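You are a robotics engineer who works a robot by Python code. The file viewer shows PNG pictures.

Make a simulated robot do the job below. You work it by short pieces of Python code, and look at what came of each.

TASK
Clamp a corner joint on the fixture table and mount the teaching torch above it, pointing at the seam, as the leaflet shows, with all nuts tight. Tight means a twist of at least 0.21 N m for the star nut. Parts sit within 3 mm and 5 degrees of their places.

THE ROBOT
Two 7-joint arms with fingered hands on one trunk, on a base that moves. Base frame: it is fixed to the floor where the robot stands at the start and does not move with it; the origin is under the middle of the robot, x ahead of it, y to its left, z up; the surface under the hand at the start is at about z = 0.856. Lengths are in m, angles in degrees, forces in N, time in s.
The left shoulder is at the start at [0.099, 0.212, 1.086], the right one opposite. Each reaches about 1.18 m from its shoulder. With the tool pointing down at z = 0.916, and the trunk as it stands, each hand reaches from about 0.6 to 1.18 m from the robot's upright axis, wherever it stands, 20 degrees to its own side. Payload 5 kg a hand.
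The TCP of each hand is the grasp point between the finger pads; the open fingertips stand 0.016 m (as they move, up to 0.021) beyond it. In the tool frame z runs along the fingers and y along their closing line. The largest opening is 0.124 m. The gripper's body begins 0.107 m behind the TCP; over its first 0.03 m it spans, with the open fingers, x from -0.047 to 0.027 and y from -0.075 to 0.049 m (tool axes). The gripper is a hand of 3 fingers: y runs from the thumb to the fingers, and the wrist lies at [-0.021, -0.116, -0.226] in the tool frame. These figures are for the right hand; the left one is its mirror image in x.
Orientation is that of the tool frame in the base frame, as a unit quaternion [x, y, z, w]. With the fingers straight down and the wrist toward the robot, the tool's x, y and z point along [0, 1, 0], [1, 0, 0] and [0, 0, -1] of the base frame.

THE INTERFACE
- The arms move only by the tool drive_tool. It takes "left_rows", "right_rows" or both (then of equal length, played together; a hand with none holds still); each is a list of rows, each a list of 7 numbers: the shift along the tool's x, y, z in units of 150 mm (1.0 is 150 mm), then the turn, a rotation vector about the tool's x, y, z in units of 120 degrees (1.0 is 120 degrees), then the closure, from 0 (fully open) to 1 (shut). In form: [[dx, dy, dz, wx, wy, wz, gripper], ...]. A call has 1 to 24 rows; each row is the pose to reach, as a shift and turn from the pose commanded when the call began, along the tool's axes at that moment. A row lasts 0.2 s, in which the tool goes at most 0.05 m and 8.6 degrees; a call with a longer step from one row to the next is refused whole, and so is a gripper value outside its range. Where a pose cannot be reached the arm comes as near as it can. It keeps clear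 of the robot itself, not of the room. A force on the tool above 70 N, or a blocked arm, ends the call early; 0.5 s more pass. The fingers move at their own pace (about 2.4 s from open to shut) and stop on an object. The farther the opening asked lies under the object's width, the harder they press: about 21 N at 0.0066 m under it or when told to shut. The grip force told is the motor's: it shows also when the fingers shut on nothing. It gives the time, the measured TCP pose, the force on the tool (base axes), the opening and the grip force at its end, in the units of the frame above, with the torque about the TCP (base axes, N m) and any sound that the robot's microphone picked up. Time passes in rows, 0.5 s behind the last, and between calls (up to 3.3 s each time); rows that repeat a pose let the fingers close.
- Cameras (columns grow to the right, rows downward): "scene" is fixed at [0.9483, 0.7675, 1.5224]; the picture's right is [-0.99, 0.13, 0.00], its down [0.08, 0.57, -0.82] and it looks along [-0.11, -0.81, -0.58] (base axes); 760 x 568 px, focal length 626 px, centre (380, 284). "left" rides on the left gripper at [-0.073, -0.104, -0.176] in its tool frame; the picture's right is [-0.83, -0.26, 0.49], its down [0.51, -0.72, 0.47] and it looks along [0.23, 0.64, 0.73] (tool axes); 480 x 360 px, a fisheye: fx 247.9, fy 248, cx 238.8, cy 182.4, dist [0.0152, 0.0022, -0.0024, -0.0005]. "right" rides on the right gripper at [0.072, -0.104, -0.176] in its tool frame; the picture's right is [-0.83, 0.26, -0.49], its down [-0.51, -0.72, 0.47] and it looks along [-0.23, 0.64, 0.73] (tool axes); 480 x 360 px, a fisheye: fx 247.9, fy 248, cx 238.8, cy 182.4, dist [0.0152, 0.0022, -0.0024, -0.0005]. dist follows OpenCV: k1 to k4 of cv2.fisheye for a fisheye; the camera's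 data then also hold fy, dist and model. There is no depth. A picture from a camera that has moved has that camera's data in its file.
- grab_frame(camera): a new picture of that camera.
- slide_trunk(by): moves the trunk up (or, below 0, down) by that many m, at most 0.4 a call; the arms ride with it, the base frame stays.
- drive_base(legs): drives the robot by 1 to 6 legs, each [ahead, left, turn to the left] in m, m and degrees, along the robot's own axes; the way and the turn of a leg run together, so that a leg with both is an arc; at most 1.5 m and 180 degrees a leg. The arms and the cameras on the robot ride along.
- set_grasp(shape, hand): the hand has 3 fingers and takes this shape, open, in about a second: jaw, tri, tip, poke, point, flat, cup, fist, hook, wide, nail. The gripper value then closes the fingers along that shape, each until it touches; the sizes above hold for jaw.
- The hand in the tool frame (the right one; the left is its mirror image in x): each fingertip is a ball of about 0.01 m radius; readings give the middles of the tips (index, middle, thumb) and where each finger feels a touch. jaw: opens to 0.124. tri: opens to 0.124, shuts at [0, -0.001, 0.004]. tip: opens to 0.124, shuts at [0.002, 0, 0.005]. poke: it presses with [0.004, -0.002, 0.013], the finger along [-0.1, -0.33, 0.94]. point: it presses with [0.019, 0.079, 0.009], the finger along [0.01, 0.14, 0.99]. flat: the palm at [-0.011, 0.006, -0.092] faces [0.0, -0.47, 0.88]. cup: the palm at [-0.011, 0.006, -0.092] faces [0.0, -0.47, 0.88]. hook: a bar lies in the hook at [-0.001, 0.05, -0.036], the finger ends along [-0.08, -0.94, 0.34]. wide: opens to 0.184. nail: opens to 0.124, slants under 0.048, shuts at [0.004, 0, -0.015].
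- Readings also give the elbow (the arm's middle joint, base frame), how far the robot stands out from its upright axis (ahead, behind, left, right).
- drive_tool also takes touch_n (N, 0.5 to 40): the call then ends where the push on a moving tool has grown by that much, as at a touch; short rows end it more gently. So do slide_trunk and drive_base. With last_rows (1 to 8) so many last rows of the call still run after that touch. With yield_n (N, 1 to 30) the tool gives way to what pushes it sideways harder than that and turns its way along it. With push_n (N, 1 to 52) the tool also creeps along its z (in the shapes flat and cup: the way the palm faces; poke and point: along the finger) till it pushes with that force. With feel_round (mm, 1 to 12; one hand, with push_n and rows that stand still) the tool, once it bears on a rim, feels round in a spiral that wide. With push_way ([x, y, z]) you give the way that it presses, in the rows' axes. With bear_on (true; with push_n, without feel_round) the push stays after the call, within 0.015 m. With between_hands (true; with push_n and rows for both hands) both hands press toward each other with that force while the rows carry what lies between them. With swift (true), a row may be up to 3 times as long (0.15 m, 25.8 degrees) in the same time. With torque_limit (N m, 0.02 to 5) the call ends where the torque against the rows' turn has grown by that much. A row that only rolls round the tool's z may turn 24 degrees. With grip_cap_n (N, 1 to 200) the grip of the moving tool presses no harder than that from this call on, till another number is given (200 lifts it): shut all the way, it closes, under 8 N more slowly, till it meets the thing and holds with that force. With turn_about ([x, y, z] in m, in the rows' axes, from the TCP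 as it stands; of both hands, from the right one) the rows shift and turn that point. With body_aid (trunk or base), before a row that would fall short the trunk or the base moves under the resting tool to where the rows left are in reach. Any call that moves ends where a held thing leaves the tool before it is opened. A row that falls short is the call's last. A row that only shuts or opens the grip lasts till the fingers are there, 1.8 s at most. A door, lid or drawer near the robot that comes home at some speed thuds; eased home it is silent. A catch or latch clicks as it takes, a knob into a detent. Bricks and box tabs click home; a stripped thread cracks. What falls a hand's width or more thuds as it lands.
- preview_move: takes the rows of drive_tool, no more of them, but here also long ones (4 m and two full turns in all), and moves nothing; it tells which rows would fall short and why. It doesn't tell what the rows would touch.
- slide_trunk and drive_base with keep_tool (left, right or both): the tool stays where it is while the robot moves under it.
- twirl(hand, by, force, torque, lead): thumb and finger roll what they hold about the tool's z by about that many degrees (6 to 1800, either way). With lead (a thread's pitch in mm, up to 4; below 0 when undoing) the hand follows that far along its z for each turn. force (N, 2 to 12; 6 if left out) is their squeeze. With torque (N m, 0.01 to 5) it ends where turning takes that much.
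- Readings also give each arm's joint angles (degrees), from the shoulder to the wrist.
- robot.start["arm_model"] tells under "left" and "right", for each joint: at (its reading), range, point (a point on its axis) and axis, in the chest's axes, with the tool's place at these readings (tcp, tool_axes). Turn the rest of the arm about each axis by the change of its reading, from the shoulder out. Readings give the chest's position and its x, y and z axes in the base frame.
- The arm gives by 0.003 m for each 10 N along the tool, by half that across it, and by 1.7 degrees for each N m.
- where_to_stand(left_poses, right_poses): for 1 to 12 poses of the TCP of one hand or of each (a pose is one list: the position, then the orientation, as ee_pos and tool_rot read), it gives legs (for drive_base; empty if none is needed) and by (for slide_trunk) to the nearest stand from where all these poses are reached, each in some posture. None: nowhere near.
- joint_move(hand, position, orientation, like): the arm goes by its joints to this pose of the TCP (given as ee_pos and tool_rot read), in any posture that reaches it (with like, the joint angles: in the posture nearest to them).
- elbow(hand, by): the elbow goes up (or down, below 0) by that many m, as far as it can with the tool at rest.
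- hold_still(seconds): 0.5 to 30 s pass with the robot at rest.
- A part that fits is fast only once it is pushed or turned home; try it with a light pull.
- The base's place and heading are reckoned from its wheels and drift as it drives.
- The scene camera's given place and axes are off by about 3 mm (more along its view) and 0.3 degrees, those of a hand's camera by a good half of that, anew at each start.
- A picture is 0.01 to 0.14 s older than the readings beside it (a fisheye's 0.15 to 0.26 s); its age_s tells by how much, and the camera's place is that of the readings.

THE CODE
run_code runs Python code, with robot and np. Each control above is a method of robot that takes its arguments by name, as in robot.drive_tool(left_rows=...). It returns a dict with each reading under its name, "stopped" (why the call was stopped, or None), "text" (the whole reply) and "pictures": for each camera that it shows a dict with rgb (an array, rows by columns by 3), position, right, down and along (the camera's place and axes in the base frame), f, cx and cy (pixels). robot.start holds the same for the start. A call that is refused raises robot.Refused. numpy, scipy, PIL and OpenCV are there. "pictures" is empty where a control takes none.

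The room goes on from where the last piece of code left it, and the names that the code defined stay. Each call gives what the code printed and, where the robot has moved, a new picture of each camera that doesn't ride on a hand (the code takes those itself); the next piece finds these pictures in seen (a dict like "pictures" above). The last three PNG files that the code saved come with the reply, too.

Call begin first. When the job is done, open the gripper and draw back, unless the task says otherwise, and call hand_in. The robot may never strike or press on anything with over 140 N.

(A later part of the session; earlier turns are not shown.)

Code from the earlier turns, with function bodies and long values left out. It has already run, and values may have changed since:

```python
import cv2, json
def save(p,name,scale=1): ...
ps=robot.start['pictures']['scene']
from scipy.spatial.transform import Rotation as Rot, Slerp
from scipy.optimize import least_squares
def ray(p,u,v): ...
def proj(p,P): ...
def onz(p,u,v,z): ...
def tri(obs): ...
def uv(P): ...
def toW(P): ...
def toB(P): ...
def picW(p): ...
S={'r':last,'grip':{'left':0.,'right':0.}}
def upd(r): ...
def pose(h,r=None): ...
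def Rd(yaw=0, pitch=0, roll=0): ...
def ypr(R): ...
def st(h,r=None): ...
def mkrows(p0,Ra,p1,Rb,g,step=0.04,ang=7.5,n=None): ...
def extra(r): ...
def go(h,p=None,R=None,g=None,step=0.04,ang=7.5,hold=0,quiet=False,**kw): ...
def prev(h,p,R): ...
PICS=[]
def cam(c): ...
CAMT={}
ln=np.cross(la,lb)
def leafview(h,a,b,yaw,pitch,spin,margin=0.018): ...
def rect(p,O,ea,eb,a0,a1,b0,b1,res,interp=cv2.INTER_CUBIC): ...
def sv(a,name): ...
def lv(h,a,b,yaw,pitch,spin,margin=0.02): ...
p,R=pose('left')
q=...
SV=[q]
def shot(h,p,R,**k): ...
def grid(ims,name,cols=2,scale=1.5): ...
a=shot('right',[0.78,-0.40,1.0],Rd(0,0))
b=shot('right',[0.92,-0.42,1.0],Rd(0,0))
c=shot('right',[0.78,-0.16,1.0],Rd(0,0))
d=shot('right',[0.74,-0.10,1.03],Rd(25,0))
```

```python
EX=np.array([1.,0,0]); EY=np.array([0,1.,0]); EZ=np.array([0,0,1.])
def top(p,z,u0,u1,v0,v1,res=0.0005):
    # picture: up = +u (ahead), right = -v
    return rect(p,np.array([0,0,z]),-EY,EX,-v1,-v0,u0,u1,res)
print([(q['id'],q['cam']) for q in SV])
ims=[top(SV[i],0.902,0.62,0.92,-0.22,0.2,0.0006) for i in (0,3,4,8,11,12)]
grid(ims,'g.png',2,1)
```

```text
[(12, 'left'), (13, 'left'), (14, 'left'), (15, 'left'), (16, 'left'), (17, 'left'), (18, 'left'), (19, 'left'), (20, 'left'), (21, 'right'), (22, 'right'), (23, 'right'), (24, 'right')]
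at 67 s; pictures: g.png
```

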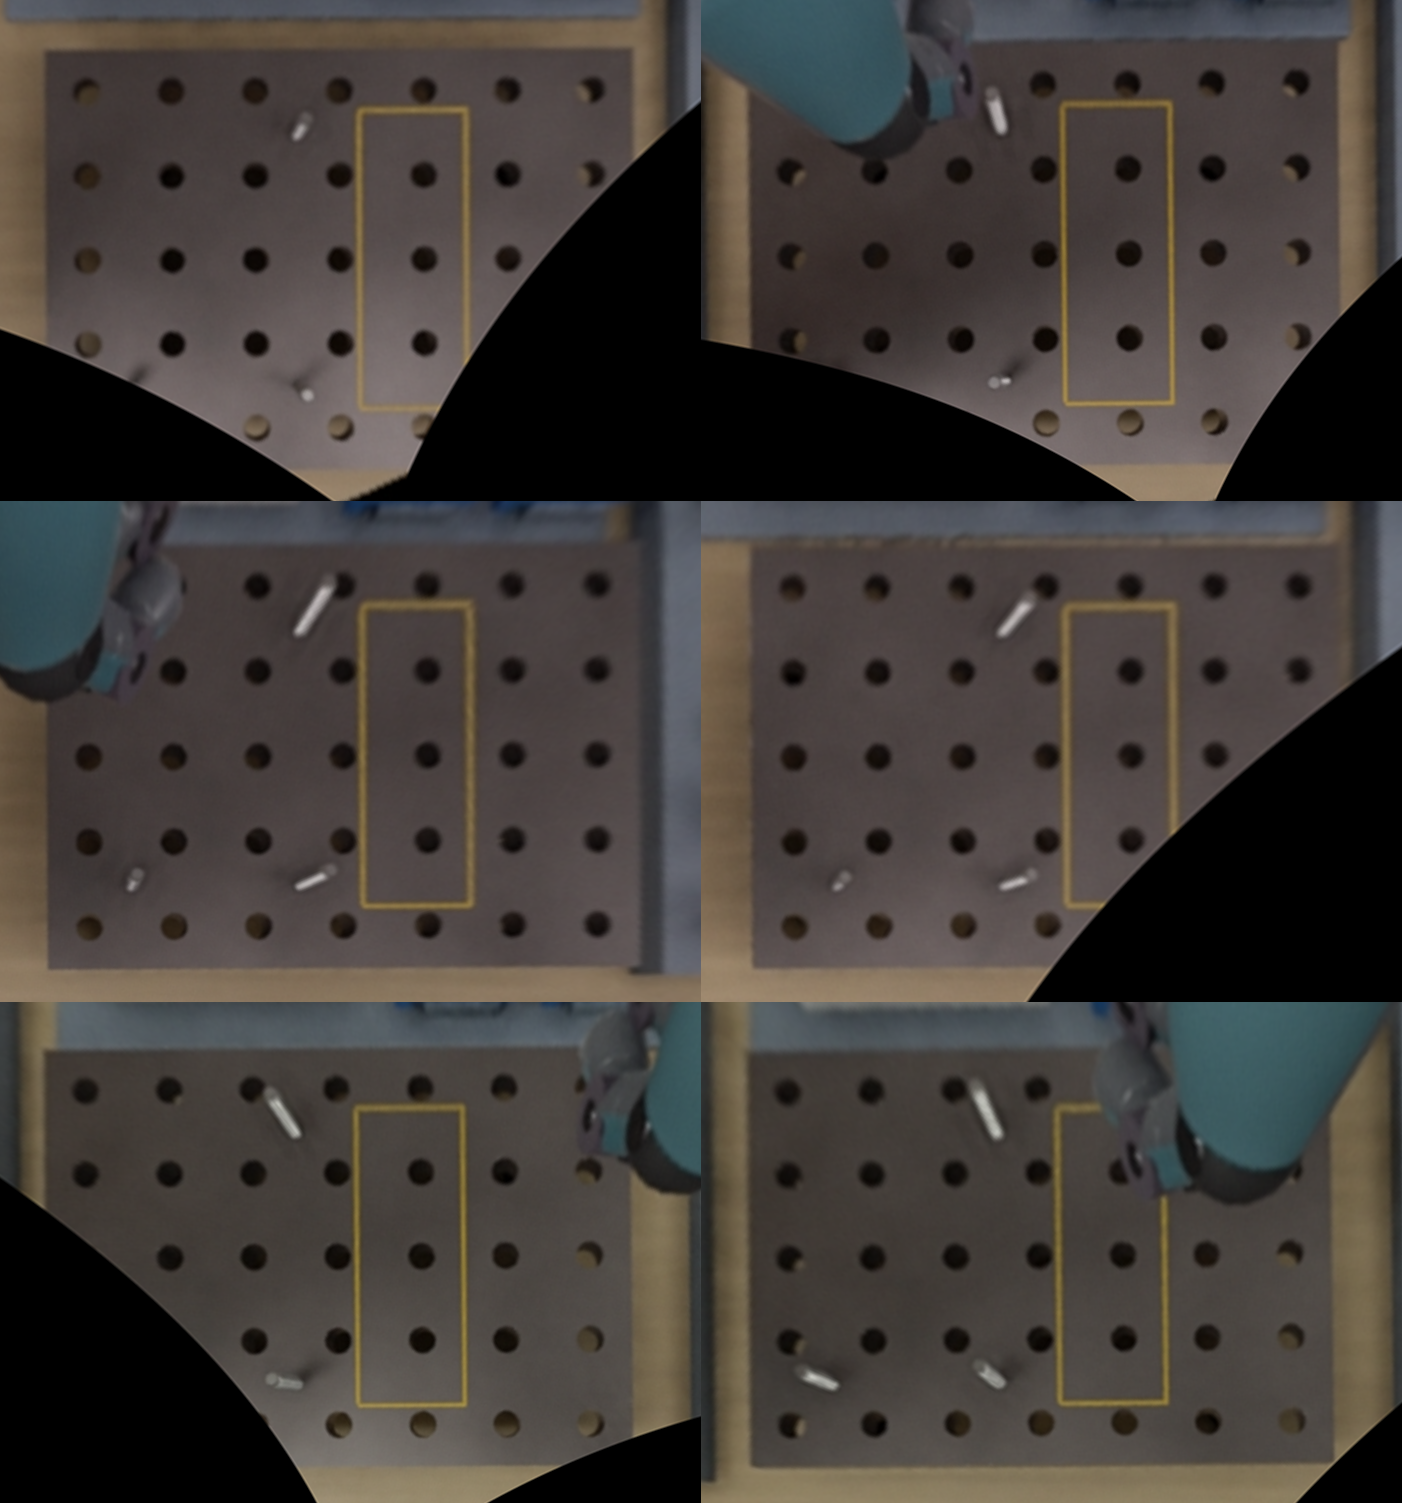

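```python
TAB=dict(c=np.array([0.767,-0.004,0.9035]),yaw=0.2)
def T2W(X,Y,Z=0,T=None):
    T=T or TAB; a=np.radians(T['yaw']); ex=np.array([np.sin(a),-np.cos(a),0]); ey=np.array([np.cos(a),np.sin(a),0])
    return T['c']+np.multiply.outer(X,ex)+np.multiply.outer(Y,ey)+np.multiply.outer(Z,EZ)
from scipy import ndimage as ndi
def holes(p,dbg=False):
    out=[]
    for c in range(7):
        for r_ in range(5):
            X,Y=(c-3)*.05,(r_-2)*.05; P=T2W(X,Y); m=proj(p,P)
            H,W=p['rgb'].shape[:2]
            if not(14<m[0]<W-14 and 14<m[1]<H-14): continue
            res=0.0003; a=rect(p,P,-EY,EX,-.018,.018,-.018,.018,res).astype(float)
            g=a.mean(2); n=g.shape[0]; yy,xx=np.mgrid[:n,:g.shape[1]]; rr=np.hypot(xx-60,yy-60)*res
            ring=(rr>0.014)&(rr<0.018); bg=np.median(g[ring])
            if np.std(g[ring])>0.09*bg+1: continue
            lo=np.percentile(g[rr<0.008],40)
            if lo>0.55*bg: continue
            lab,k=ndi.label(g<(bg+lo)/2)
            if k==0: continue
            i=np.argmax(ndi.sum(np.ones_like(g),lab,range(1,k+1)))+1; b=lab==i
            cy,cx=ndi.center_of_mass(b); rad=np.sqrt(b.sum()/np.pi)*res
            circ=(np.hypot(xx-cx,yy-cy)*res<rad); iou=(circ&b).sum()/(circ|b).sum()
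            if not(0.0070<rad<0.0088) or iou<0.92: continue
            Q=P-EY*(cx*res-.018)+EX*(.018-cy*res)
            out.append((X,Y,*proj(p,Q),rad))
    return np.array(out).reshape(-1,5)
for q in SV:
    q['holes']=holes(q); print(q['id'],len(q['holes']),q['holes'][:,4].mean() if len(q['holes']) else 0)
def corr(p,x):
    # x: 3 shift, 3 rotvec, in the camera's own axes
    q=dict(p); M=np.array([p['right'],p['down'],p['along']]).T
    U_,_,Vt=np.linalg.svd(M); M=U_@Vt
    q['position']=p['position']+M@x[:3]; M2=M@Rot.from_rotvec(x[3:]).as_matrix()
    q['right'],q['down'],q['along']=M2.T
    return q
def resid(p,T=None):
    h=p['holes']; return (proj(p,T2W(h[:,0],h[:,1],0*h[:,0],T))-h[:,2:4]).ravel()
# free pose for each picture
for q in SV:
    if len(q['holes'])>=6:
        s=least_squares(lambda x:resid(corr(q,x)),np.zeros(6),loss='soft_l1',f_scale=0.3)
        qq=corr(q,s.x); print(q['id'],q['cam'],'rms',np.sqrt(np.mean(s.fun**2)).round(2),'dpos W mm',((qq['position']-q['position'])*1e3).round(1),'drot deg',np.degrees(s.x[3:]).round(2))
```

```text
12 16 0.007539615546262745
13 2 0.007770159974697174
14 1 0.007778453777314289
15 11 0.007777357345985192
16 27 0.007700235760836033
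17 6 0.0076589859132331775
18 0 0
19 6 0.007748842161258537
20 19 0.007605997749381522
21 4 0.007638552229208925
22 0 0
23 15 0.007682321097383354
24 17 0.007596414547836764
12 left rms 0.09 dpos W mm [ 8.1 -0.3 -1.5] drot deg [-0.59  0.54  0.23]
15 left rms 0.08 dpos W mm [ 3.   2.6 -1.1] drot deg [-0.34  0.49  0.33]
16 left rms 0.07 dpos W mm [ 3.5 -0.5 -3. ] drot deg [-0.01  0.26  0.01]
17 left rms 0.02 dpos W mm [ 3.2 -0.7 -4.2] drot deg [ 0.05  0.2  -0.15]
19 left rms 0.04 dpos W mm [ 3.5  0.7 -1.8] drot deg [-0.43 -0.05  0.34]
20 left rms 0.06 dpos W mm [ 5.3  3.7 -3.7] drot deg [-0.17  0.58  0.03]
23 right rms 0.08 dpos W mm [ 1.  -1.7 -0.3] drot deg [-0.2  -0.15  0.18]
24 right rms 0.09 dpos W mm [-1.2 -1.   0.4] drot deg [-0.03  0.14  0.36]
at 67 s; pictures: none, as the robot has not moved
```

```python
def joint(pics,sp=None,sr=None,verbose=True,fixT=False):
    pics=[q for q in pics if len(q.get('holes',[]))>=4]; n=len(pics)
    def unpack(x): return (TAB if fixT else dict(c=TAB['c']+x[:3],yaw=TAB['yaw']+x[3])),{'left':x[4:10],'right':x[10:16]}
    def f(x):
        T,m=unpack(x); o=[]
        for i,q in enumerate(pics):
            e=m[q['cam']]+(x[16+6*i:22+6*i] if sp else 0)
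            o.append(resid(corr(q,e),T)/0.1)
            if sp: o.append(x[16+6*i:22+6*i]/np.r_[[sp]*3,[np.radians(sr)]*3])
        for k in m: o.append(m[k]/np.r_[[0.0012,0.0012,0.002],[np.radians(0.15)]*3])
        o.append(x[:4]*1e-3)
        return np.concatenate(o)
    s=least_squares(f,np.zeros(16+(6*n if sp else 0)),x_scale=1e-3); T,m=unpack(s.x)
    C=np.linalg.inv(s.jac.T@s.jac+1e-9*np.eye(len(s.x))); sd=np.sqrt(np.diag(C))
    if verbose:
        print('cost/N',(2*s.cost/len(s.fun)).round(2),T,'sd',sd[:4])
        for k in m: print(k,(m[k][:3]*1e3).round(2),np.degrees(m[k][3:]).round(3))
        for i,q in enumerate(pics):
            e=m[q['cam']]+(s.x[16+6*i:22+6*i] if sp else 0)
            print(q['id'],np.sqrt(np.mean(resid(corr(q,e),T)**2)).round(2),(s.x[16+6*i:19+6*i]*1e3).round(2) if sp else '',np.degrees(s.x[19+6*i:22+6*i]).round(2) if sp else '')
    return T,m
joint(SV); T,m=joint(SV,0.0006,0.12)
```

```text
cost/N 23.89 {'c': array([ 0.7679, -0.0028,  0.9215]), 'yaw': np.float64(0.5341203474993412)} sd [0.    0.    0.001 0.009]
left [-9.7  -7.33 -9.4 ] [-0.008  0.011 -0.238]
right [  9.25  -8.64 -12.94] [0.11  0.008 0.005]
12 0.73  
15 1.02  
16 0.28  
17 0.54  
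19 0.43  
20 0.42  
21 0.24  
23 0.19  
24 0.15  
cost/N 0.67 {'c': array([ 0.7664, -0.0031,  0.9042]), 'yaw': np.float64(0.43178807779825373)} sd [0.0007 0.0006 0.0011 0.079 ]
left [-1.2  -0.14  3.35] [-0.244  0.201 -0.074]
right [ 0.56  0.36 -0.79] [ 0.01  -0.078  0.076]
12 0.11 [ 0.14 -1.3   0.34] [-0.01 -0.   -0.07]
15 0.08 [-1.2   0.46 -0.95] [-0.14  0.03  0.25]
16 0.07 [ 0.79  0.19 -0.02] [ 0.1  -0.03 -0.08]
17 0.05 [ 0.68 -0.23 -0.33] [ 0.02  0.1  -0.1 ]
19 0.05 [-0.01  0.12 -0.02] [-0.13 -0.06 -0.04]
20 0.08 [-0.71  0.72  1.29] [ 0.    0.08 -0.02]
21 0.03 [-0.17  0.06 -0.11] [-0.02 -0.03 -0.01]
23 0.08 [ 0.34 -0.26  0.88] [-0.03 -0.07 -0.07]
24 0.09 [-0.03  0.28 -0.84] [0.05 0.04 0.12]
at 67 s; pictures: none, as the robot has not moved
```

```python
def camM(p):
    M=np.array([p['right'],p['down'],p['along']]).T; U_,_,Vt=np.linalg.svd(M); return U_@Vt
for h in('left','right'):
    qs=[q for q in PICS if q['cam']==h]
    ps_=np.array([q['R'].inv().apply(q['position']-q['tcp']) for q in qs]); Rs=Rot.concatenate([q['R'].inv()*Rot.from_matrix(camM(q)) for q in qs])
    CAMT[h]=(ps_.mean(0),Rs.mean().as_matrix().T); print(h,len(qs),ps_.mean(0),ps_.std(0),np.degrees((Rs*Rs.mean().inv()).as_rotvec()).std(0))
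def viaTCP(q,w=1.):
    o=dict(q); h=q['cam']
    pos=q['tcp']+q['R'].apply(CAMT[h][0]); Rm=q['R']*Rot.from_matrix(CAMT[h][1].T); Rq=Rot.from_matrix(camM(q))
    o['position']=w*pos+(1-w)*q['position']; M=(Rq*Rot.from_rotvec(w*(Rq.inv()*Rm).as_rotvec())).as_matrix()
    o['right'],o['down'],o['along']=M.T; return o
for w in(1,0.5):
    print('w',w); joint([viaTCP(q,w) for q in SV],0.0006,0.12)
```

```text
left 20 [-0.0723 -0.1051 -0.1759] [0.0007 0.0008 0.0008] [0.1043 0.0806 0.0627]
right 5 [ 0.0726 -0.1043 -0.1766] [0.001  0.0008 0.0005] [0.021  0.0497 0.0667]
w 1
cost/N 0.68 {'c': array([ 0.7664, -0.0033,  0.9037]), 'yaw': np.float64(0.42525708400107953)} sd [0.0007 0.0006 0.0011 0.079 ]
left [-0.85 -0.7   3.73] [-0.228  0.214 -0.101]
right [ 0.81  0.6  -0.42] [ 0.    -0.088  0.063]
12 0.1 [ 0.13 -0.71  0.07] [-0.13 -0.02 -0.02]
15 0.08 [-1.57 -0.41 -2.01] [-0.03  0.03  0.22]
16 0.07 [0.57 0.62 1.03] [ 0.06 -0.03 -0.11]
17 0.05 [ 0.24  0.17 -0.83] [ 0.05  0.13 -0.17]
19 0.05 [0.17 0.32 0.71] [-0.02 -0.1   0.06]
20 0.07 [ 0.25 -0.17  1.36] [-0.08  0.13 -0.04]
21 0.03 [0.11 0.46 0.15] [-0.03  0.03 -0.09]
23 0.08 [ 0.38 -0.04 -0.26] [-0.03 -0.15 -0.01]
24 0.09 [-0.3  -0.27  0.08] [0.06 0.06 0.14]
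w 0.5
cost/N 0.64 {'c': array([ 0.7664, -0.0032,  0.904 ]), 'yaw': np.float64(0.42851994981147057)} sd [0.0007 0.0006 0.0011 0.079 ]
left [-1.03 -0.42  3.54] [-0.236  0.208 -0.088]
right [ 0.69  0.48 -0.61] [ 0.005 -0.083  0.07 ]
12 0.11 [ 0.13 -1.    0.2 ] [-0.07 -0.01 -0.04]
15 0.08 [-1.38  0.02 -1.48] [-0.09  0.03  0.24]
16 0.07 [0.68 0.41 0.51] [ 0.08 -0.03 -0.1 ]
17 0.05 [ 0.46 -0.03 -0.58] [ 0.04  0.11 -0.13]
19 0.05 [0.08 0.22 0.35] [-0.07 -0.08  0.01]
20 0.07 [-0.23  0.27  1.32] [-0.04  0.11 -0.03]
21 0.03 [-0.03  0.26  0.02] [-0.02  0.   -0.05]
23 0.08 [ 0.36 -0.15  0.31] [-0.03 -0.11 -0.04]
24 0.09 [-0.16  0.01 -0.38] [0.05 0.05 0.13]
at 67 s; pictures: none, as the robot has not moved
```

```python
TAB,MNT=joint([viaTCP(q,0.5) for q in SV],0.0006,0.12,verbose=False)
def fix(q,useholes=True):
    if q['cam']=='scene': return corr(q,MNT.get('scene',np.zeros(6)))
    o=corr(viaTCP(q,0.5),MNT[q['cam']])
    if useholes:
        o['holes']=holes(o)
        if len(o['holes'])>=3:
            s=least_squares(lambda x:np.r_[resid(corr(o,x))/0.1,x/np.r_[[0.0007]*3,[np.radians(0.12)]*3]],np.zeros(6),x_scale=1e-3,loss='soft_l1',f_scale=2)
            o=corr(o,s.x); o['dx']=s.x
    return o
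F={q['id']:fix(q) for q in SV}
# scene camera registered to the table
sc0=picW(ps); sc0['cam']='scene'
sc0['position']=sc0['position']+np.array([-0.002,0.008,0])
sc0['holes']=holes(sc0); print(len(sc0['holes']))
def ticks(im,u0,u1,v0,v1,res,stepmm=10):
    im=np.ascontiguousarray(im).copy()
    for u in np.arange(np.ceil(u0*1000/stepmm),u1*1000/stepmm)*stepmm:
        y=int(round((u1-u/1000)/res)); cv2.line(im,(0,y),(8,y),(255,255,0),1)
        if u%(2*stepmm)==0: cv2.putText(im,'%d'%u,(9,y+4),0,0.38,(255,255,0),1)
    for v in np.arange(np.ceil(v0*1000/stepmm),v1*1000/stepmm)*stepmm:
        x=int(round((v1-v/1000)/res)); cv2.line(im,(x,0),(x,8),(255,255,0),1)
        if v%(2*stepmm)==0: cv2.putText(im,'%d'%v,(x-12,20),0,0.38,(255,255,0),1)
    return im
def tops(ps_,z,u0,u1,v0,v1,res,name='g.png',cols=2,gain=1.):
    grid([ticks(np.clip(top(p,z,u0,u1,v0,v1,res)*gain,0,255).astype(np.uint8),u0,u1,v0,v1,res) for p in ps_],name,cols,1)
tops([F[17],F[19],F[20],F[18]],0.89,0.65,0.79,0.26,0.41,0.00025)
```

```text
26
at 67 s; pictures: g.png
```

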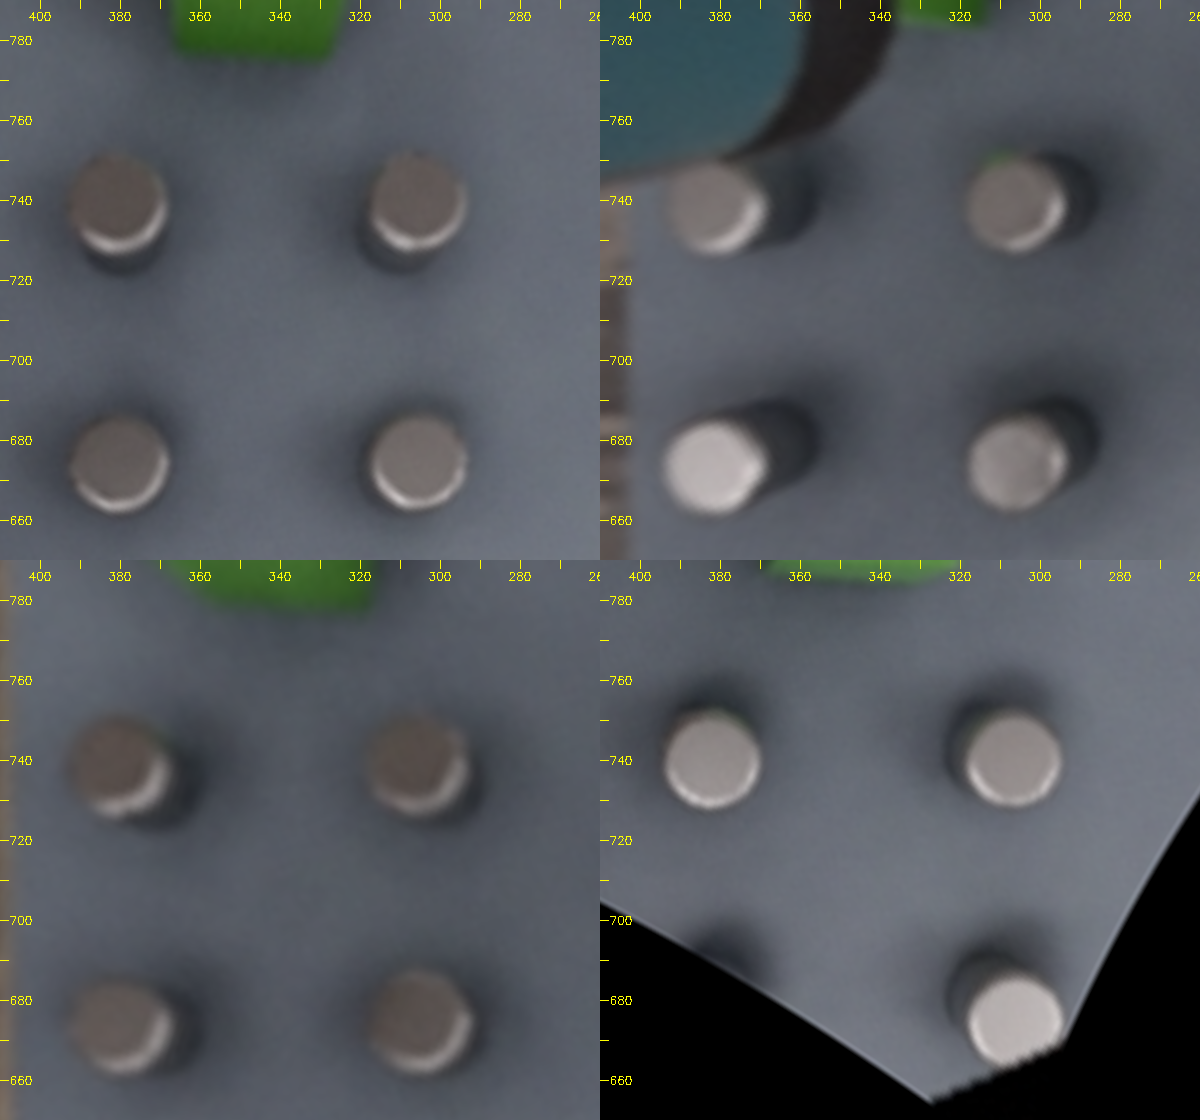

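```python
# add tray landmarks to steady the scene camera's fit
s=least_squares(lambda x:np.r_[resid(corr(sc0,x))/0.1,x/np.r_[[0.005]*3,[np.radians(0.4)]*3]],np.zeros(6),x_scale=1e-3)
SC=corr(sc0,s.x); print(s.x,np.sqrt(np.mean(resid(SC)**2)))
def scene(p=None):
    q=dict(SC); q['rgb']=(p or robot.grab_frame(camera='scene')['pictures']['scene'])['rgb']; return q
print(proj(SC,np.array([[0.7395,0.381,0.892],[0.674,0.306,0.892]])))
tops([F[13],F[14],F[15],F[23],F[12],SC],0.885,0.90,1.11,-0.21,0.21,0.0005)
```

```text
[ 0.0084  0.0016 -0.0018  0.0007 -0.0056 -0.0019] 0.03583471852462535
[[325.0035 482.5075]
 [394.8204 448.3292]]
at 67 s; pictures: g.png
```

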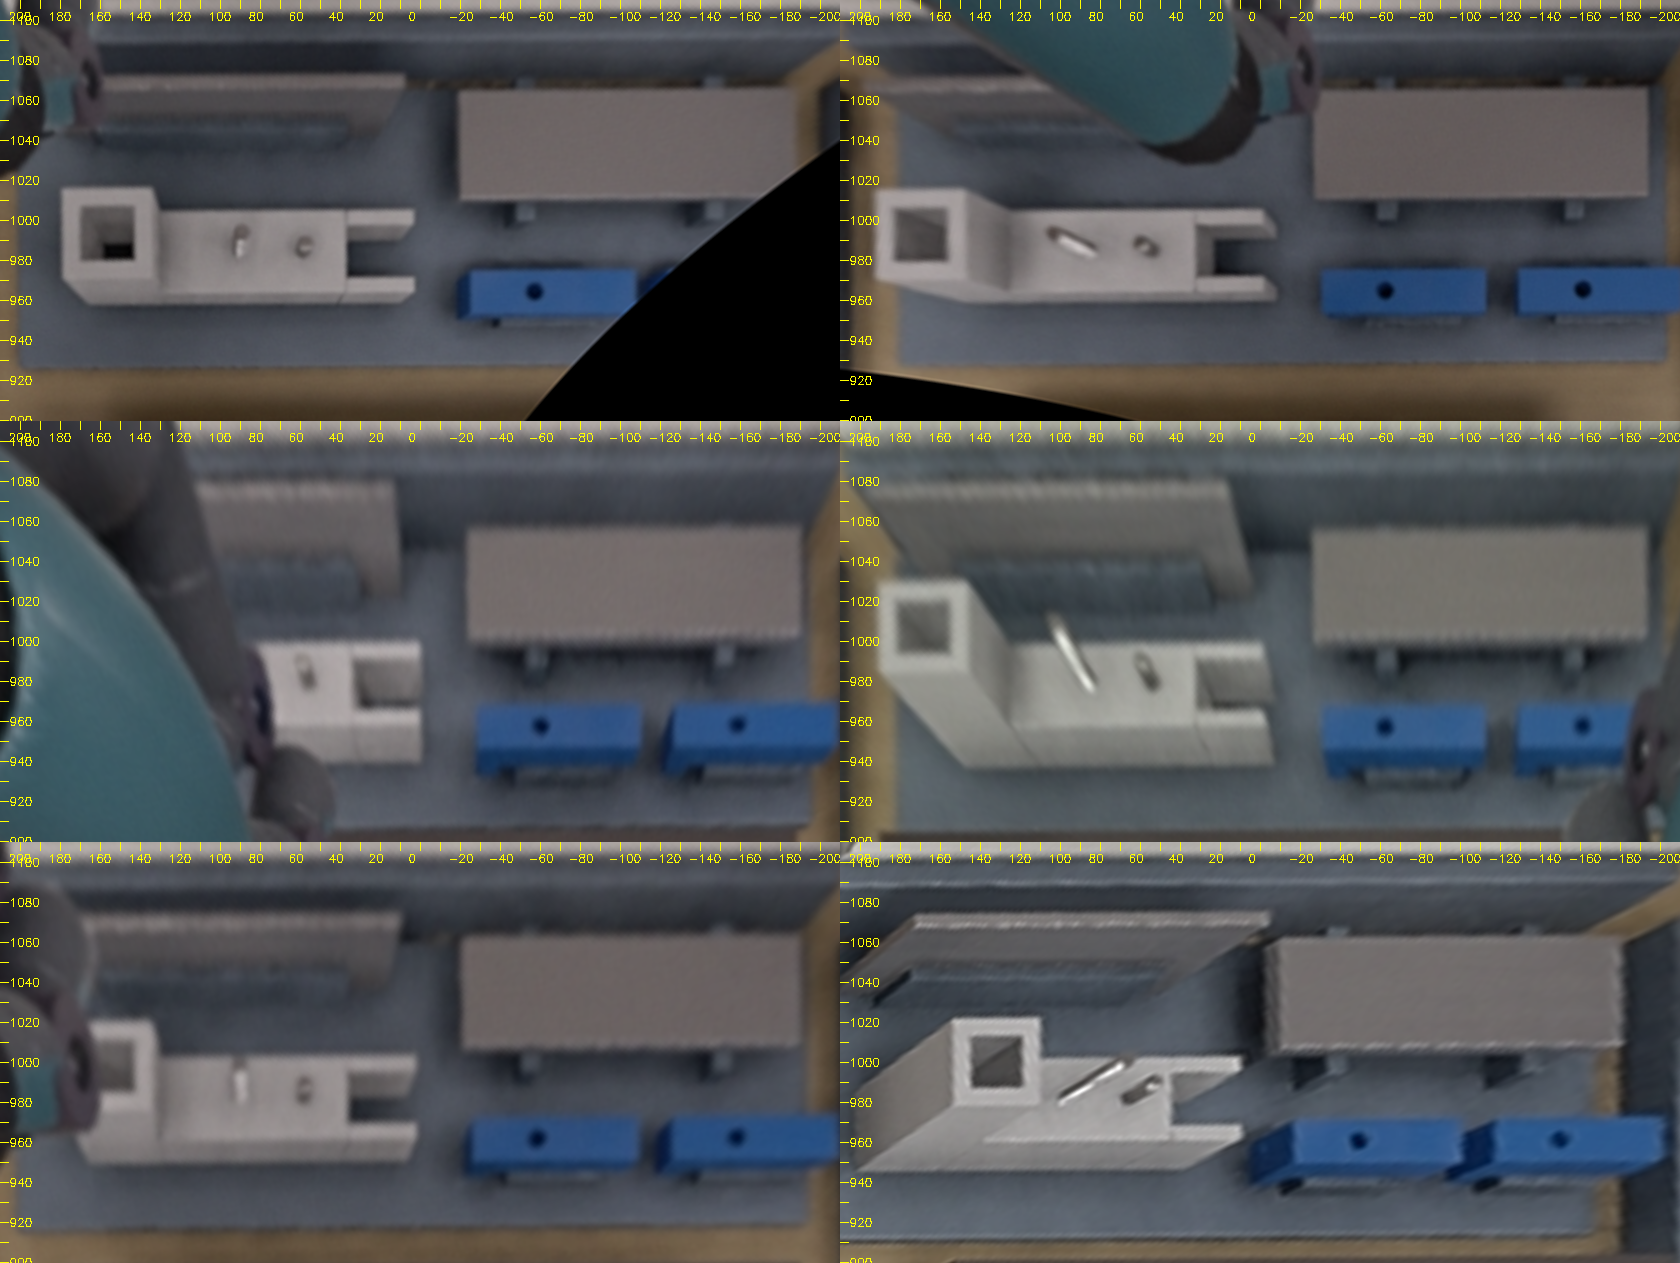

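```python
def grip(h,g,n=1,quiet=False,**kw):
    S['grip'][h]=g
    r=upd(robot.drive_tool(**{h+'_rows':[[0,0,0,0,0,0,g]]*n},**kw))
    if not quiet: st(h); print('   tips',r[h+'_fingertips'],extra(r))
    return r
def shape(h,s):
    r=upd(robot.set_grasp(shape=s,hand=h)); S['grip'][h]=0.; return r
go('right',[0.68,-0.33,1.12],Rd(0,0))
FT={}
for s_ in('jaw','tri','tip','nail'):
    shape('left',s_); FT[s_]=[]
    for g in(0.3,0.5,0.6,0.7,0.8,0.9,1.0):
        r=grip('left',g,2,quiet=True); FT[s_].append((g,r['left_grip_width'],r['left_fingertips'])); print(s_,g,r['left_grip_width'],r['left_grasp_force'],r['left_fingertips'])
        if g==0.7: globals()['im_'+s_]=(cam('left'),scene())
grid([globals()['im_'+s_][0] for s_ in FT],'g.png')
grid([globals()['im_'+s_][1]['rgb'][100:340,240:520] for s_ in FT],'g2.png',2,2.5)
```

```text
right t 69.8 p [ 0.6796 -0.3299  1.1214] ypr [0.  0.2 0. ] F [-0.3  0.1  0.6] T [-0.04 -0.04  0.01] w 0.0 gf 0.0 elb [ 0.23 -0.63  1.29] q [8.0, 115.2, 48.8, 116.4, 91.6, -69.2, 47.5]  
    ["right joints allow a turn about the tool's z of: [130.0, -180.0]"]
jaw 0.3 0.0866 0.1 [[-0.0076, 0.0527, 0.0059], [0.0161, 0.0541, 0.005], [0.0006, -0.0536, 0.0039]]
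jaw 0.5 0.0627 0.1 [[-0.008, 0.0396, 0.0055], [0.0145, 0.0405, 0.0049], [0.0002, -0.042, 0.004]]
jaw 0.6 0.0494 0.1 [[-0.0078, 0.0337, 0.0058], [0.0146, 0.034, 0.0052], [0.0, -0.0359, 0.004]]
jaw 0.7 0.0354 0.1 [[-0.008, 0.0276, 0.0042], [0.0154, 0.0281, 0.0046], [0.0006, -0.0294, 0.0045]]
jaw 0.8 0.0259 0.0 [[-0.0084, 0.0219, 0.0047], [0.0155, 0.0228, 0.0039], [0.0003, -0.0232, 0.0039]]
jaw 0.9 0.012 0.0 [[-0.0081, 0.0155, 0.0047], [0.0152, 0.0165, 0.0042], [0.0001, -0.017, 0.0042]]
jaw 1.0 0.0 20.9 [[-0.0082, 0.0065, 0.0055], [0.0152, 0.0035, 0.0035], [0.0018, -0.0055, 0.003]]
tri 0.3 0.0874 0.0 [[-0.0118, 0.0526, 0.0048], [0.0133, 0.0533, 0.0049], [-0.0005, -0.0539, 0.0037]]
tri 0.5 0.0614 0.1 [[-0.0118, 0.041, 0.0048], [0.0124, 0.0418, 0.0056], [-0.0001, -0.0415, 0.0045]]
tri 0.6 0.0504 0.0 [[-0.0122, 0.0345, 0.0054], [0.0132, 0.034, 0.0049], [0.0008, -0.0353, 0.0025]]
tri 0.7 0.0348 0.0 [[-0.0121, 0.027, 0.0052], [0.0132, 0.0287, 0.0061], [0.0005, -0.0294, 0.0043]]
tri 0.8 0.0236 0.0 [[-0.012, 0.0223, 0.0052], [0.0128, 0.022, 0.0049], [0.0001, -0.0222, 0.0034]]
tri 0.9 0.0129 0.2 [[-0.0122, 0.0153, 0.0052], [0.0123, 0.0147, 0.005], [-0.0001, -0.0162, 0.0039]]
tri 1.0 0.0002 20.9 [[-0.0134, 0.0061, 0.005], [0.0117, 0.0035, 0.004], [-0.0013, -0.0039, 0.0019]]
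tip 0.3 0.0875 0.0 [[-0.0003, 0.0532, 0.0055], [0.0127, -0.003, -0.0575], [0.0001, -0.0543, 0.0042]]
tip 0.5 0.0618 0.2 [[0.0001, 0.0406, 0.0052], [0.0125, -0.004, -0.056], [0.0005, -0.0424, 0.0032]]
tip 0.6 0.0504 0.1 [[-0.0009, 0.0335, 0.0036], [0.013, -0.0033, -0.0574], [-0.001, -0.035, 0.0025]]
tip 0.7 0.0352 0.0 [[-0.0014, 0.0282, 0.0048], [0.0132, -0.005, -0.0565], [0.0002, -0.0293, 0.0041]]
tip 0.8 0.0231 0.0 [[-0.0032, 0.0229, 0.0059], [0.0125, -0.0043, -0.0568], [-0.0001, -0.0226, 0.004]]
tip 0.9 0.0121 0.1 [[-0.0028, 0.0163, 0.0054], [0.0125, -0.0043, -0.0568], [-0.0004, -0.0167, 0.0035]]
tip 1.0 0.0003 20.8 [[-0.0039, 0.0052, 0.0049], [0.0121, -0.0047, -0.06], [0.0006, -0.0089, 0.0033]]
nail 0.3 0.0866 0.1 [[0.0003, 0.0529, 0.0054], [0.0118, -0.0033, -0.056], [-0.0004, -0.054, 0.0042]]
nail 0.5 0.0625 0.1 [[-0.001, 0.0393, -0.0025], [0.013, -0.0056, -0.0565], [-0.0018, -0.0415, -0.0038]]
nail 0.6 0.0499 0.1 [[-0.0032, 0.0345, -0.0127], [0.0123, -0.0049, -0.058], [-0.0021, -0.0338, -0.0144]]
nail 0.7 0.0364 0.0 [[-0.004, 0.0288, -0.0149], [0.0126, -0.003, -0.0569], [-0.0035, -0.029, -0.0158]]
nail 0.8 0.0256 0.1 [[-0.0057, 0.0227, -0.0137], [0.0126, -0.0045, -0.0561], [-0.0025, -0.0238, -0.0176]]
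nail 0.9 0.0123 0.0 [[-0.0048, 0.0157, -0.0139], [0.0129, -0.0039, -0.0565], [-0.003, -0.0176, -0.0156]]
nail 1.0 0.0 21.6 [[-0.0068, 0.0059, -0.0147], [0.0134, -0.0045, -0.061], [-0.0026, -0.0078, -0.0165]]
at 111 s; pictures: scene, g.png, g2.png
```

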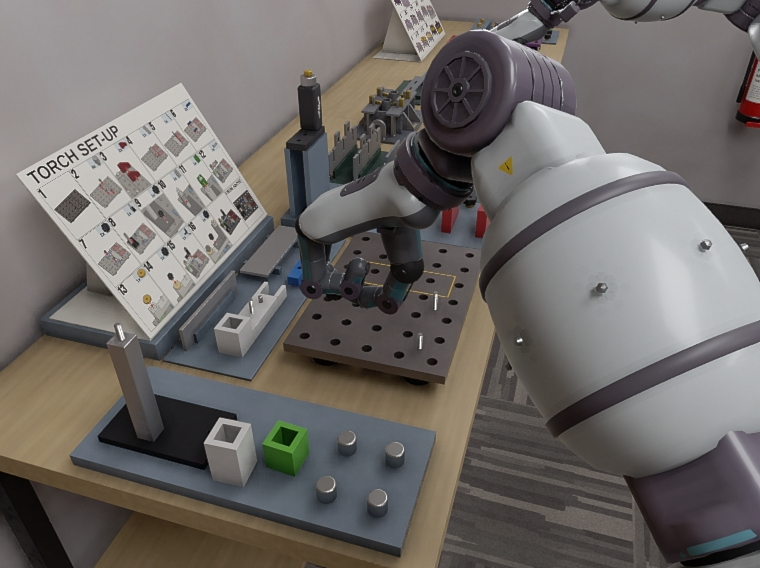

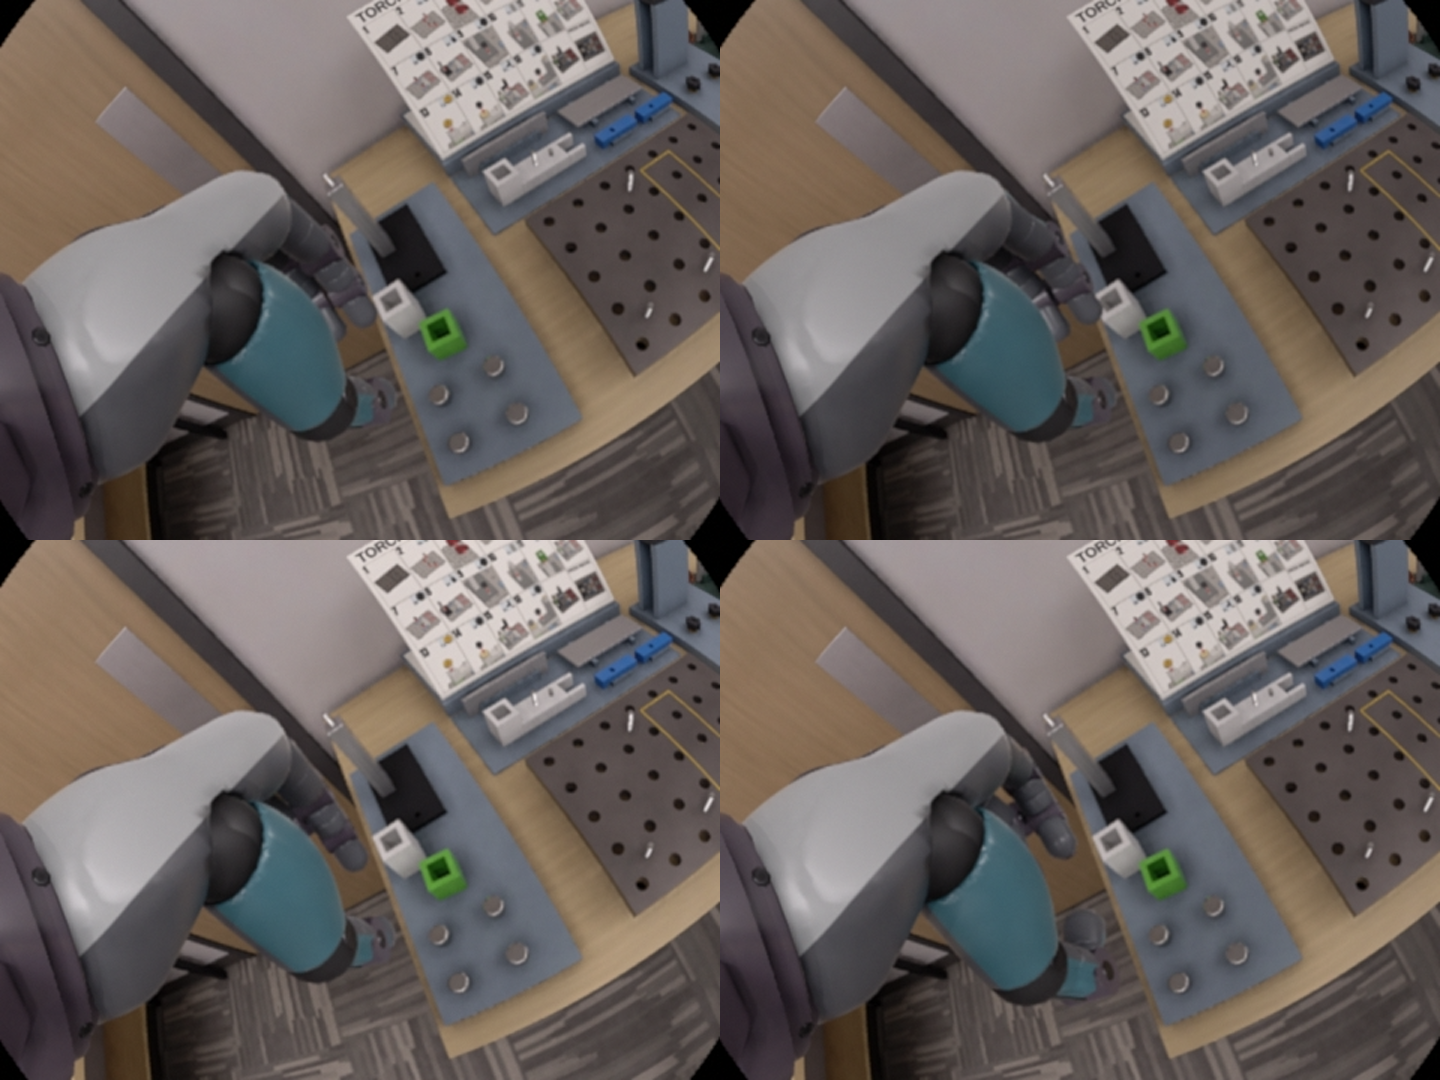

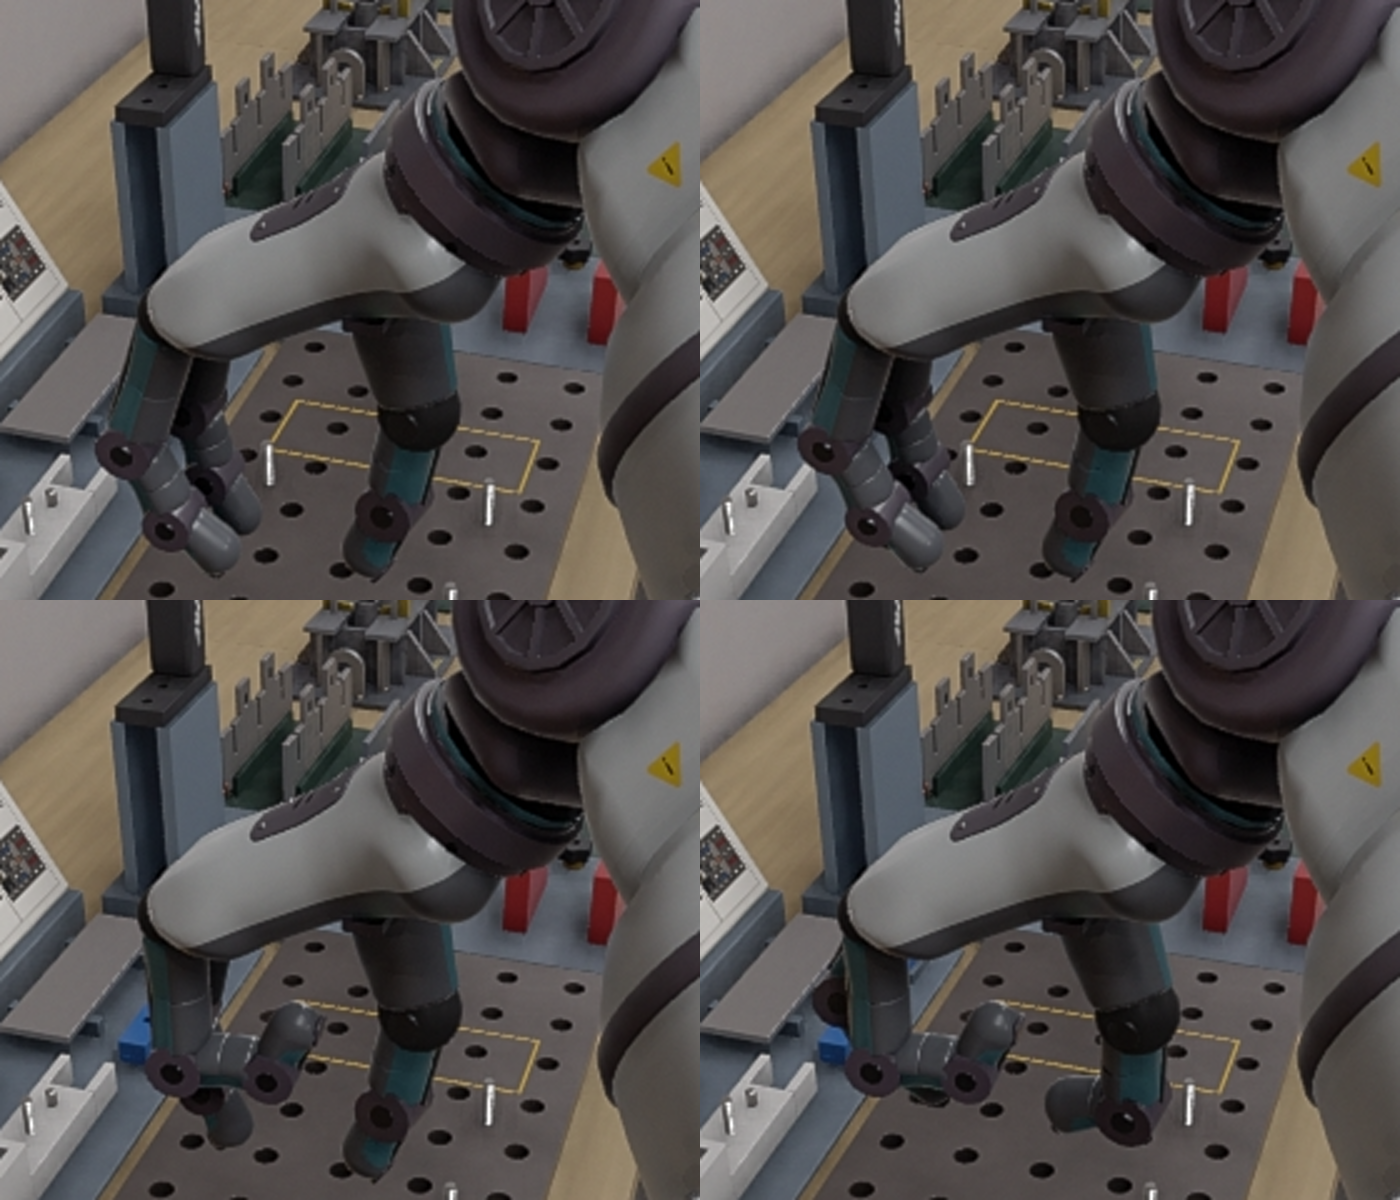

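```python
def mountT(h):
    M=CAMT[h][1].T; x=MNT[h]
    return CAMT[h][0]+M@x[:3], Rot.from_matrix(M@Rot.from_rotvec(x[3:]).as_matrix())
def look(h,settle=0.5,useholes=True):
    if settle: upd(robot.hold_still(seconds=settle))
    q=fix(cam(h),useholes); t,Rm=mountT(h)
    q['eR']=Rot.from_matrix(camM(q))*Rm.inv(); q['ep']=q['position']-q['eR'].apply(t)
    F[q['id']]=q
    print('look',h,q['id'],'holes',len(q.get('holes',[])),'est tcp',q['ep'],ypr(q['eR']).round(2),'read',q['tcp'])
    return q
def nudge(h,d=(0,0,0),dR=None,step=0.02,ang=6,hold=0,quiet=False,g=None,**kw):
    p,R=pose(h)
    return go(h,p+np.array(d,float),(dR*R if dR is not None else R),g=g,step=step,ang=ang,hold=hold,quiet=quiet,**kw)
def circ(c,r,n=48,ax=None):
    a=np.linspace(0,2*np.pi,n+1); P=np.c_[r*np.cos(a),r*np.sin(a),0*a]
    if ax is not None: P=ax.apply(P)
    return np.asarray(c)+P
def view(p,center,half=0.05,size=600,lines=(),gain=1.,up=None):
    # perspective crop looking at 'center', with W z up (or given up), lines overlaid
    c=np.asarray(center,float); o=np.array(p['position']); z=(c-o); D=np.linalg.norm(z); z/=D
    upv=EZ if up is None else np.array(up,float)
    x=np.cross(z,upv); x/=np.linalg.norm(x); y=np.cross(z,x); res=2*half/size
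    im=rect(p,c,x,-y,-half,half,-half,half,res)[:size,:size]
    im=np.ascontiguousarray(np.clip(im*float(gain),0,255).astype(np.uint8))
    V=dict(position=o,right=x,down=y,along=z,f=D/res,cx=size/2,cy=size/2,rgb=im)
    cols=[(0,255,0),(255,0,255),(0,255,255),(255,255,0),(255,80,0)]
    for i,L in enumerate(lines):
        col=cols[i%5]
        if isinstance(L,tuple): L,col=L
        for seg in (L if isinstance(L,list) else [L]):
            m=proj(V,np.atleast_2d(seg))
            if len(m)==1: cv2.drawMarker(im,tuple(int(round(v)) for v in m[0]),col,cv2.MARKER_CROSS,9,1)
            else: cv2.polylines(im,[np.round(m*16).astype(np.int32)],False,col,1,cv2.LINE_AA,4)
    return V
PINS=[np.array(a) for a in([0.674,0.306,0.892],[0.674,0.381,0.892],[0.7395,0.306,0.892],[0.7395,0.381,0.892])]
shape('left','tri')
print(prev('left',[0.674,0.306,0.95],Rd(-90))['text'][:200])
go('left',[0.674,0.308,0.95],Rd(-90),g=0.63)
q=look('left')
save(q,'l.png',2)
sv(view(q,PINS[0],0.08,800,[[circ(c-[0,0,0.002],0.012) for c in PINS]])['rgb'],'v.png')
```

```text
every row is in reach
left fingertips at the last pose, as now bent (base frame): [[0.821, 0.196, 0.946], [0.845, 0.192, 0.946], [0.89, 0.319, 0.949]]
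left t 115.0 p [0.6756 0.3084 0.9494] ypr [-90.4  -0.1   0.3] F [-0.4  0.1 -1. ] T [ 0.01 -0.    0.02] w 0.047 gf 0.1 elb [0.32 0.64 1.07] q [113.7, 66.0, -65.5, 101.6, 118.0, -82.3, -54.2]  
    ["left joints allow a turn about the tool's z of: [130.0, -210.0]"]
look left 29 holes 5 est tcp [0.6733 0.3078 0.9499] [-90.21   0.06   0.09] read [0.6756 0.3085 0.9495]
at 116 s; pictures: scene, l.png, v.png
```

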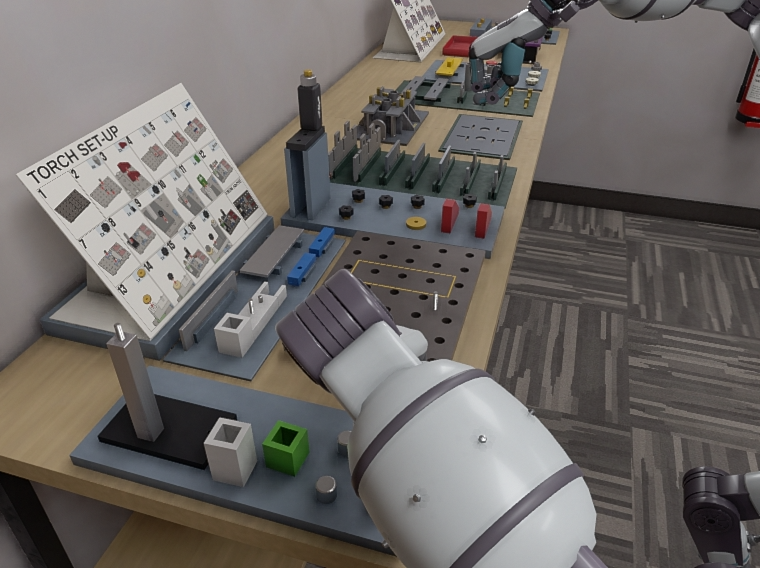

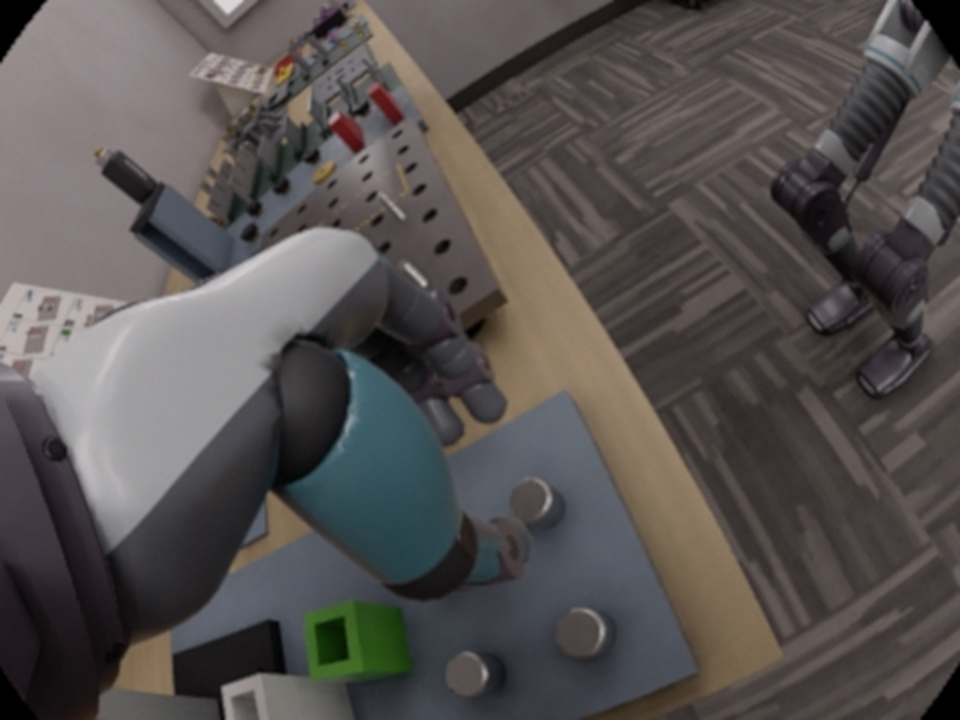

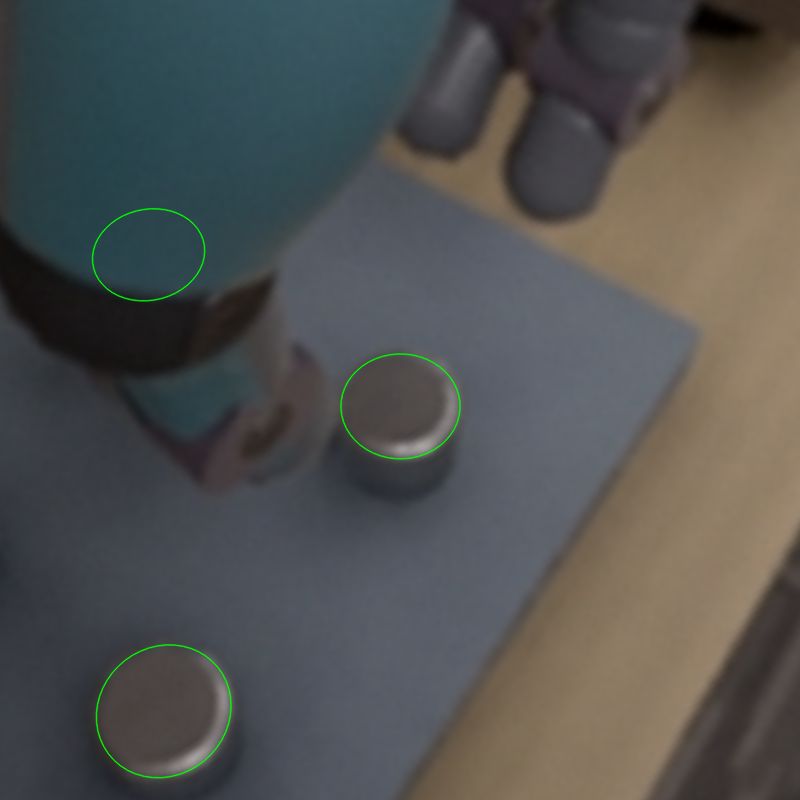

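```python
d=np.array([0.674,0.308,0.905])-q['ep']
nudge('left',d,dR=Rd(-90)*q['eR'].inv(),touch_n=4)
r=nudge('left',[0,0,-0.022],step=0.002,touch_n=3)
print(r['text'][:1500])
q=look('left')
sv(view(q,PINS[0],0.06,800,[[circ(c-[0,0,0.002],0.012) for c in PINS]])['rgb'],'v.png')
```

```text
left t 117.8 p [0.6787 0.3082 0.9048] ypr [-90.   -0.2   0.1] F [ 0.  -0.1 -0.1] T [ 0.01 -0.   -0.03] w 0.047 gf 0.1 elb [0.32 0.64 1.05] q [112.2, 66.5, -68.4, 101.8, 117.0, -78.9, -56.3]  
    ["left joints allow a turn about the tool's z of: [130.0, -210.0]"]
left t 120.9 p [0.6765 0.3082 0.8869] ypr [-90.1  -0.    0. ] F [-0.3  0.2  0.4] T [0.06 0.06 0.  ] w 0.0473 gf 0.1 elb [0.31 0.64 1.05] q [110.4, 66.7, -68.5, 102.2, 116.3, -77.6, -57.1] STOP: stopped in row 12 (left hand): the force on the tool changed by as much as was asked; the commanded pose now lies on the row's line, as far along as the tool got
    ["left joints allow a turn about the tool's z of: [130.0, -200.0]", "stopped in row 12 (left hand): the force on the tool changed by as much as was asked; the commanded pose now lies on the row's line, as far along as the tool got"]
clock: 120.9
left_ee_pos: [0.861, 0.2568, 0.8869]
left_tool_rot: [0.977, -0.215, 0.0, 0.0]
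left_wrist_force: [-0.2, 0.3, 0.4]
left_ft_torque: [0.08, 0.03, 0.0]
left_grip_width: 0.0473
left_grasp_force: 0.1
left_shape: tri
left_fingertips: [[-0.0125, 0.0325, 0.0045], [0.0132, 0.0331, 0.0049], [0.0007, -0.0343, 0.0038]]
left_joint angles: [110.4, 66.7, -68.5, 102.2, 116.3, -77.6, -57.1]
left_elbow: [0.6707, 0.7096, 1.0485]
right_ee_pos: [0.5982, -0.3251, 1.1222]
right_tool_rot: [0.842, 0.54, 0.001, 0.001]
right_wrist_force: [0.4, -0.1, 0.8]
right_ft_torque: [-0.02, 0.05, 0.06]
right_grip_width: 0.0
right_grasp_force: 0.0
right_shape: fist
right_fingertips: [[0.0081, -0.0063, -0.0692], [-0.0145, -0.0087, -0.0697], [0.0276, 0.0204, -0.0228]]
right_joint angles: [8.1, 115.3, 48.9, 116.3, 91.8, -69.3, 47.4]
right_elbow: [0.058, -0.4084, 1.2875]
left joints allow a turn about the tool's z of: [130.0, -200.0]
trunk travel left (down, up): [-0.284, 0.28]
robot x, y, heading: [0.1176, 0.2596, -24.6]
stands out: [0.754, 0.296, 0.725, 0.726]
chest position: [0.1937, 0.2256, 1.1057]
chest axes: [[0.7371, -0.3399, -0.584], [0.4187, 0.9081, 0.0], [0.5304, -0.2445, 0.8117]]
stopped in row 12 (left hand): the force on the tool changed by as much as was asked; the commanded pose now lies on the row's line, as far along as the tool got
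look left 30 holes 5 est tcp [0.6748 0.3073 0.8865] [-90.16   0.     0.14] read [0.6764 0.3081 0.8869]
at 121 s; pictures: scene, v.png
```

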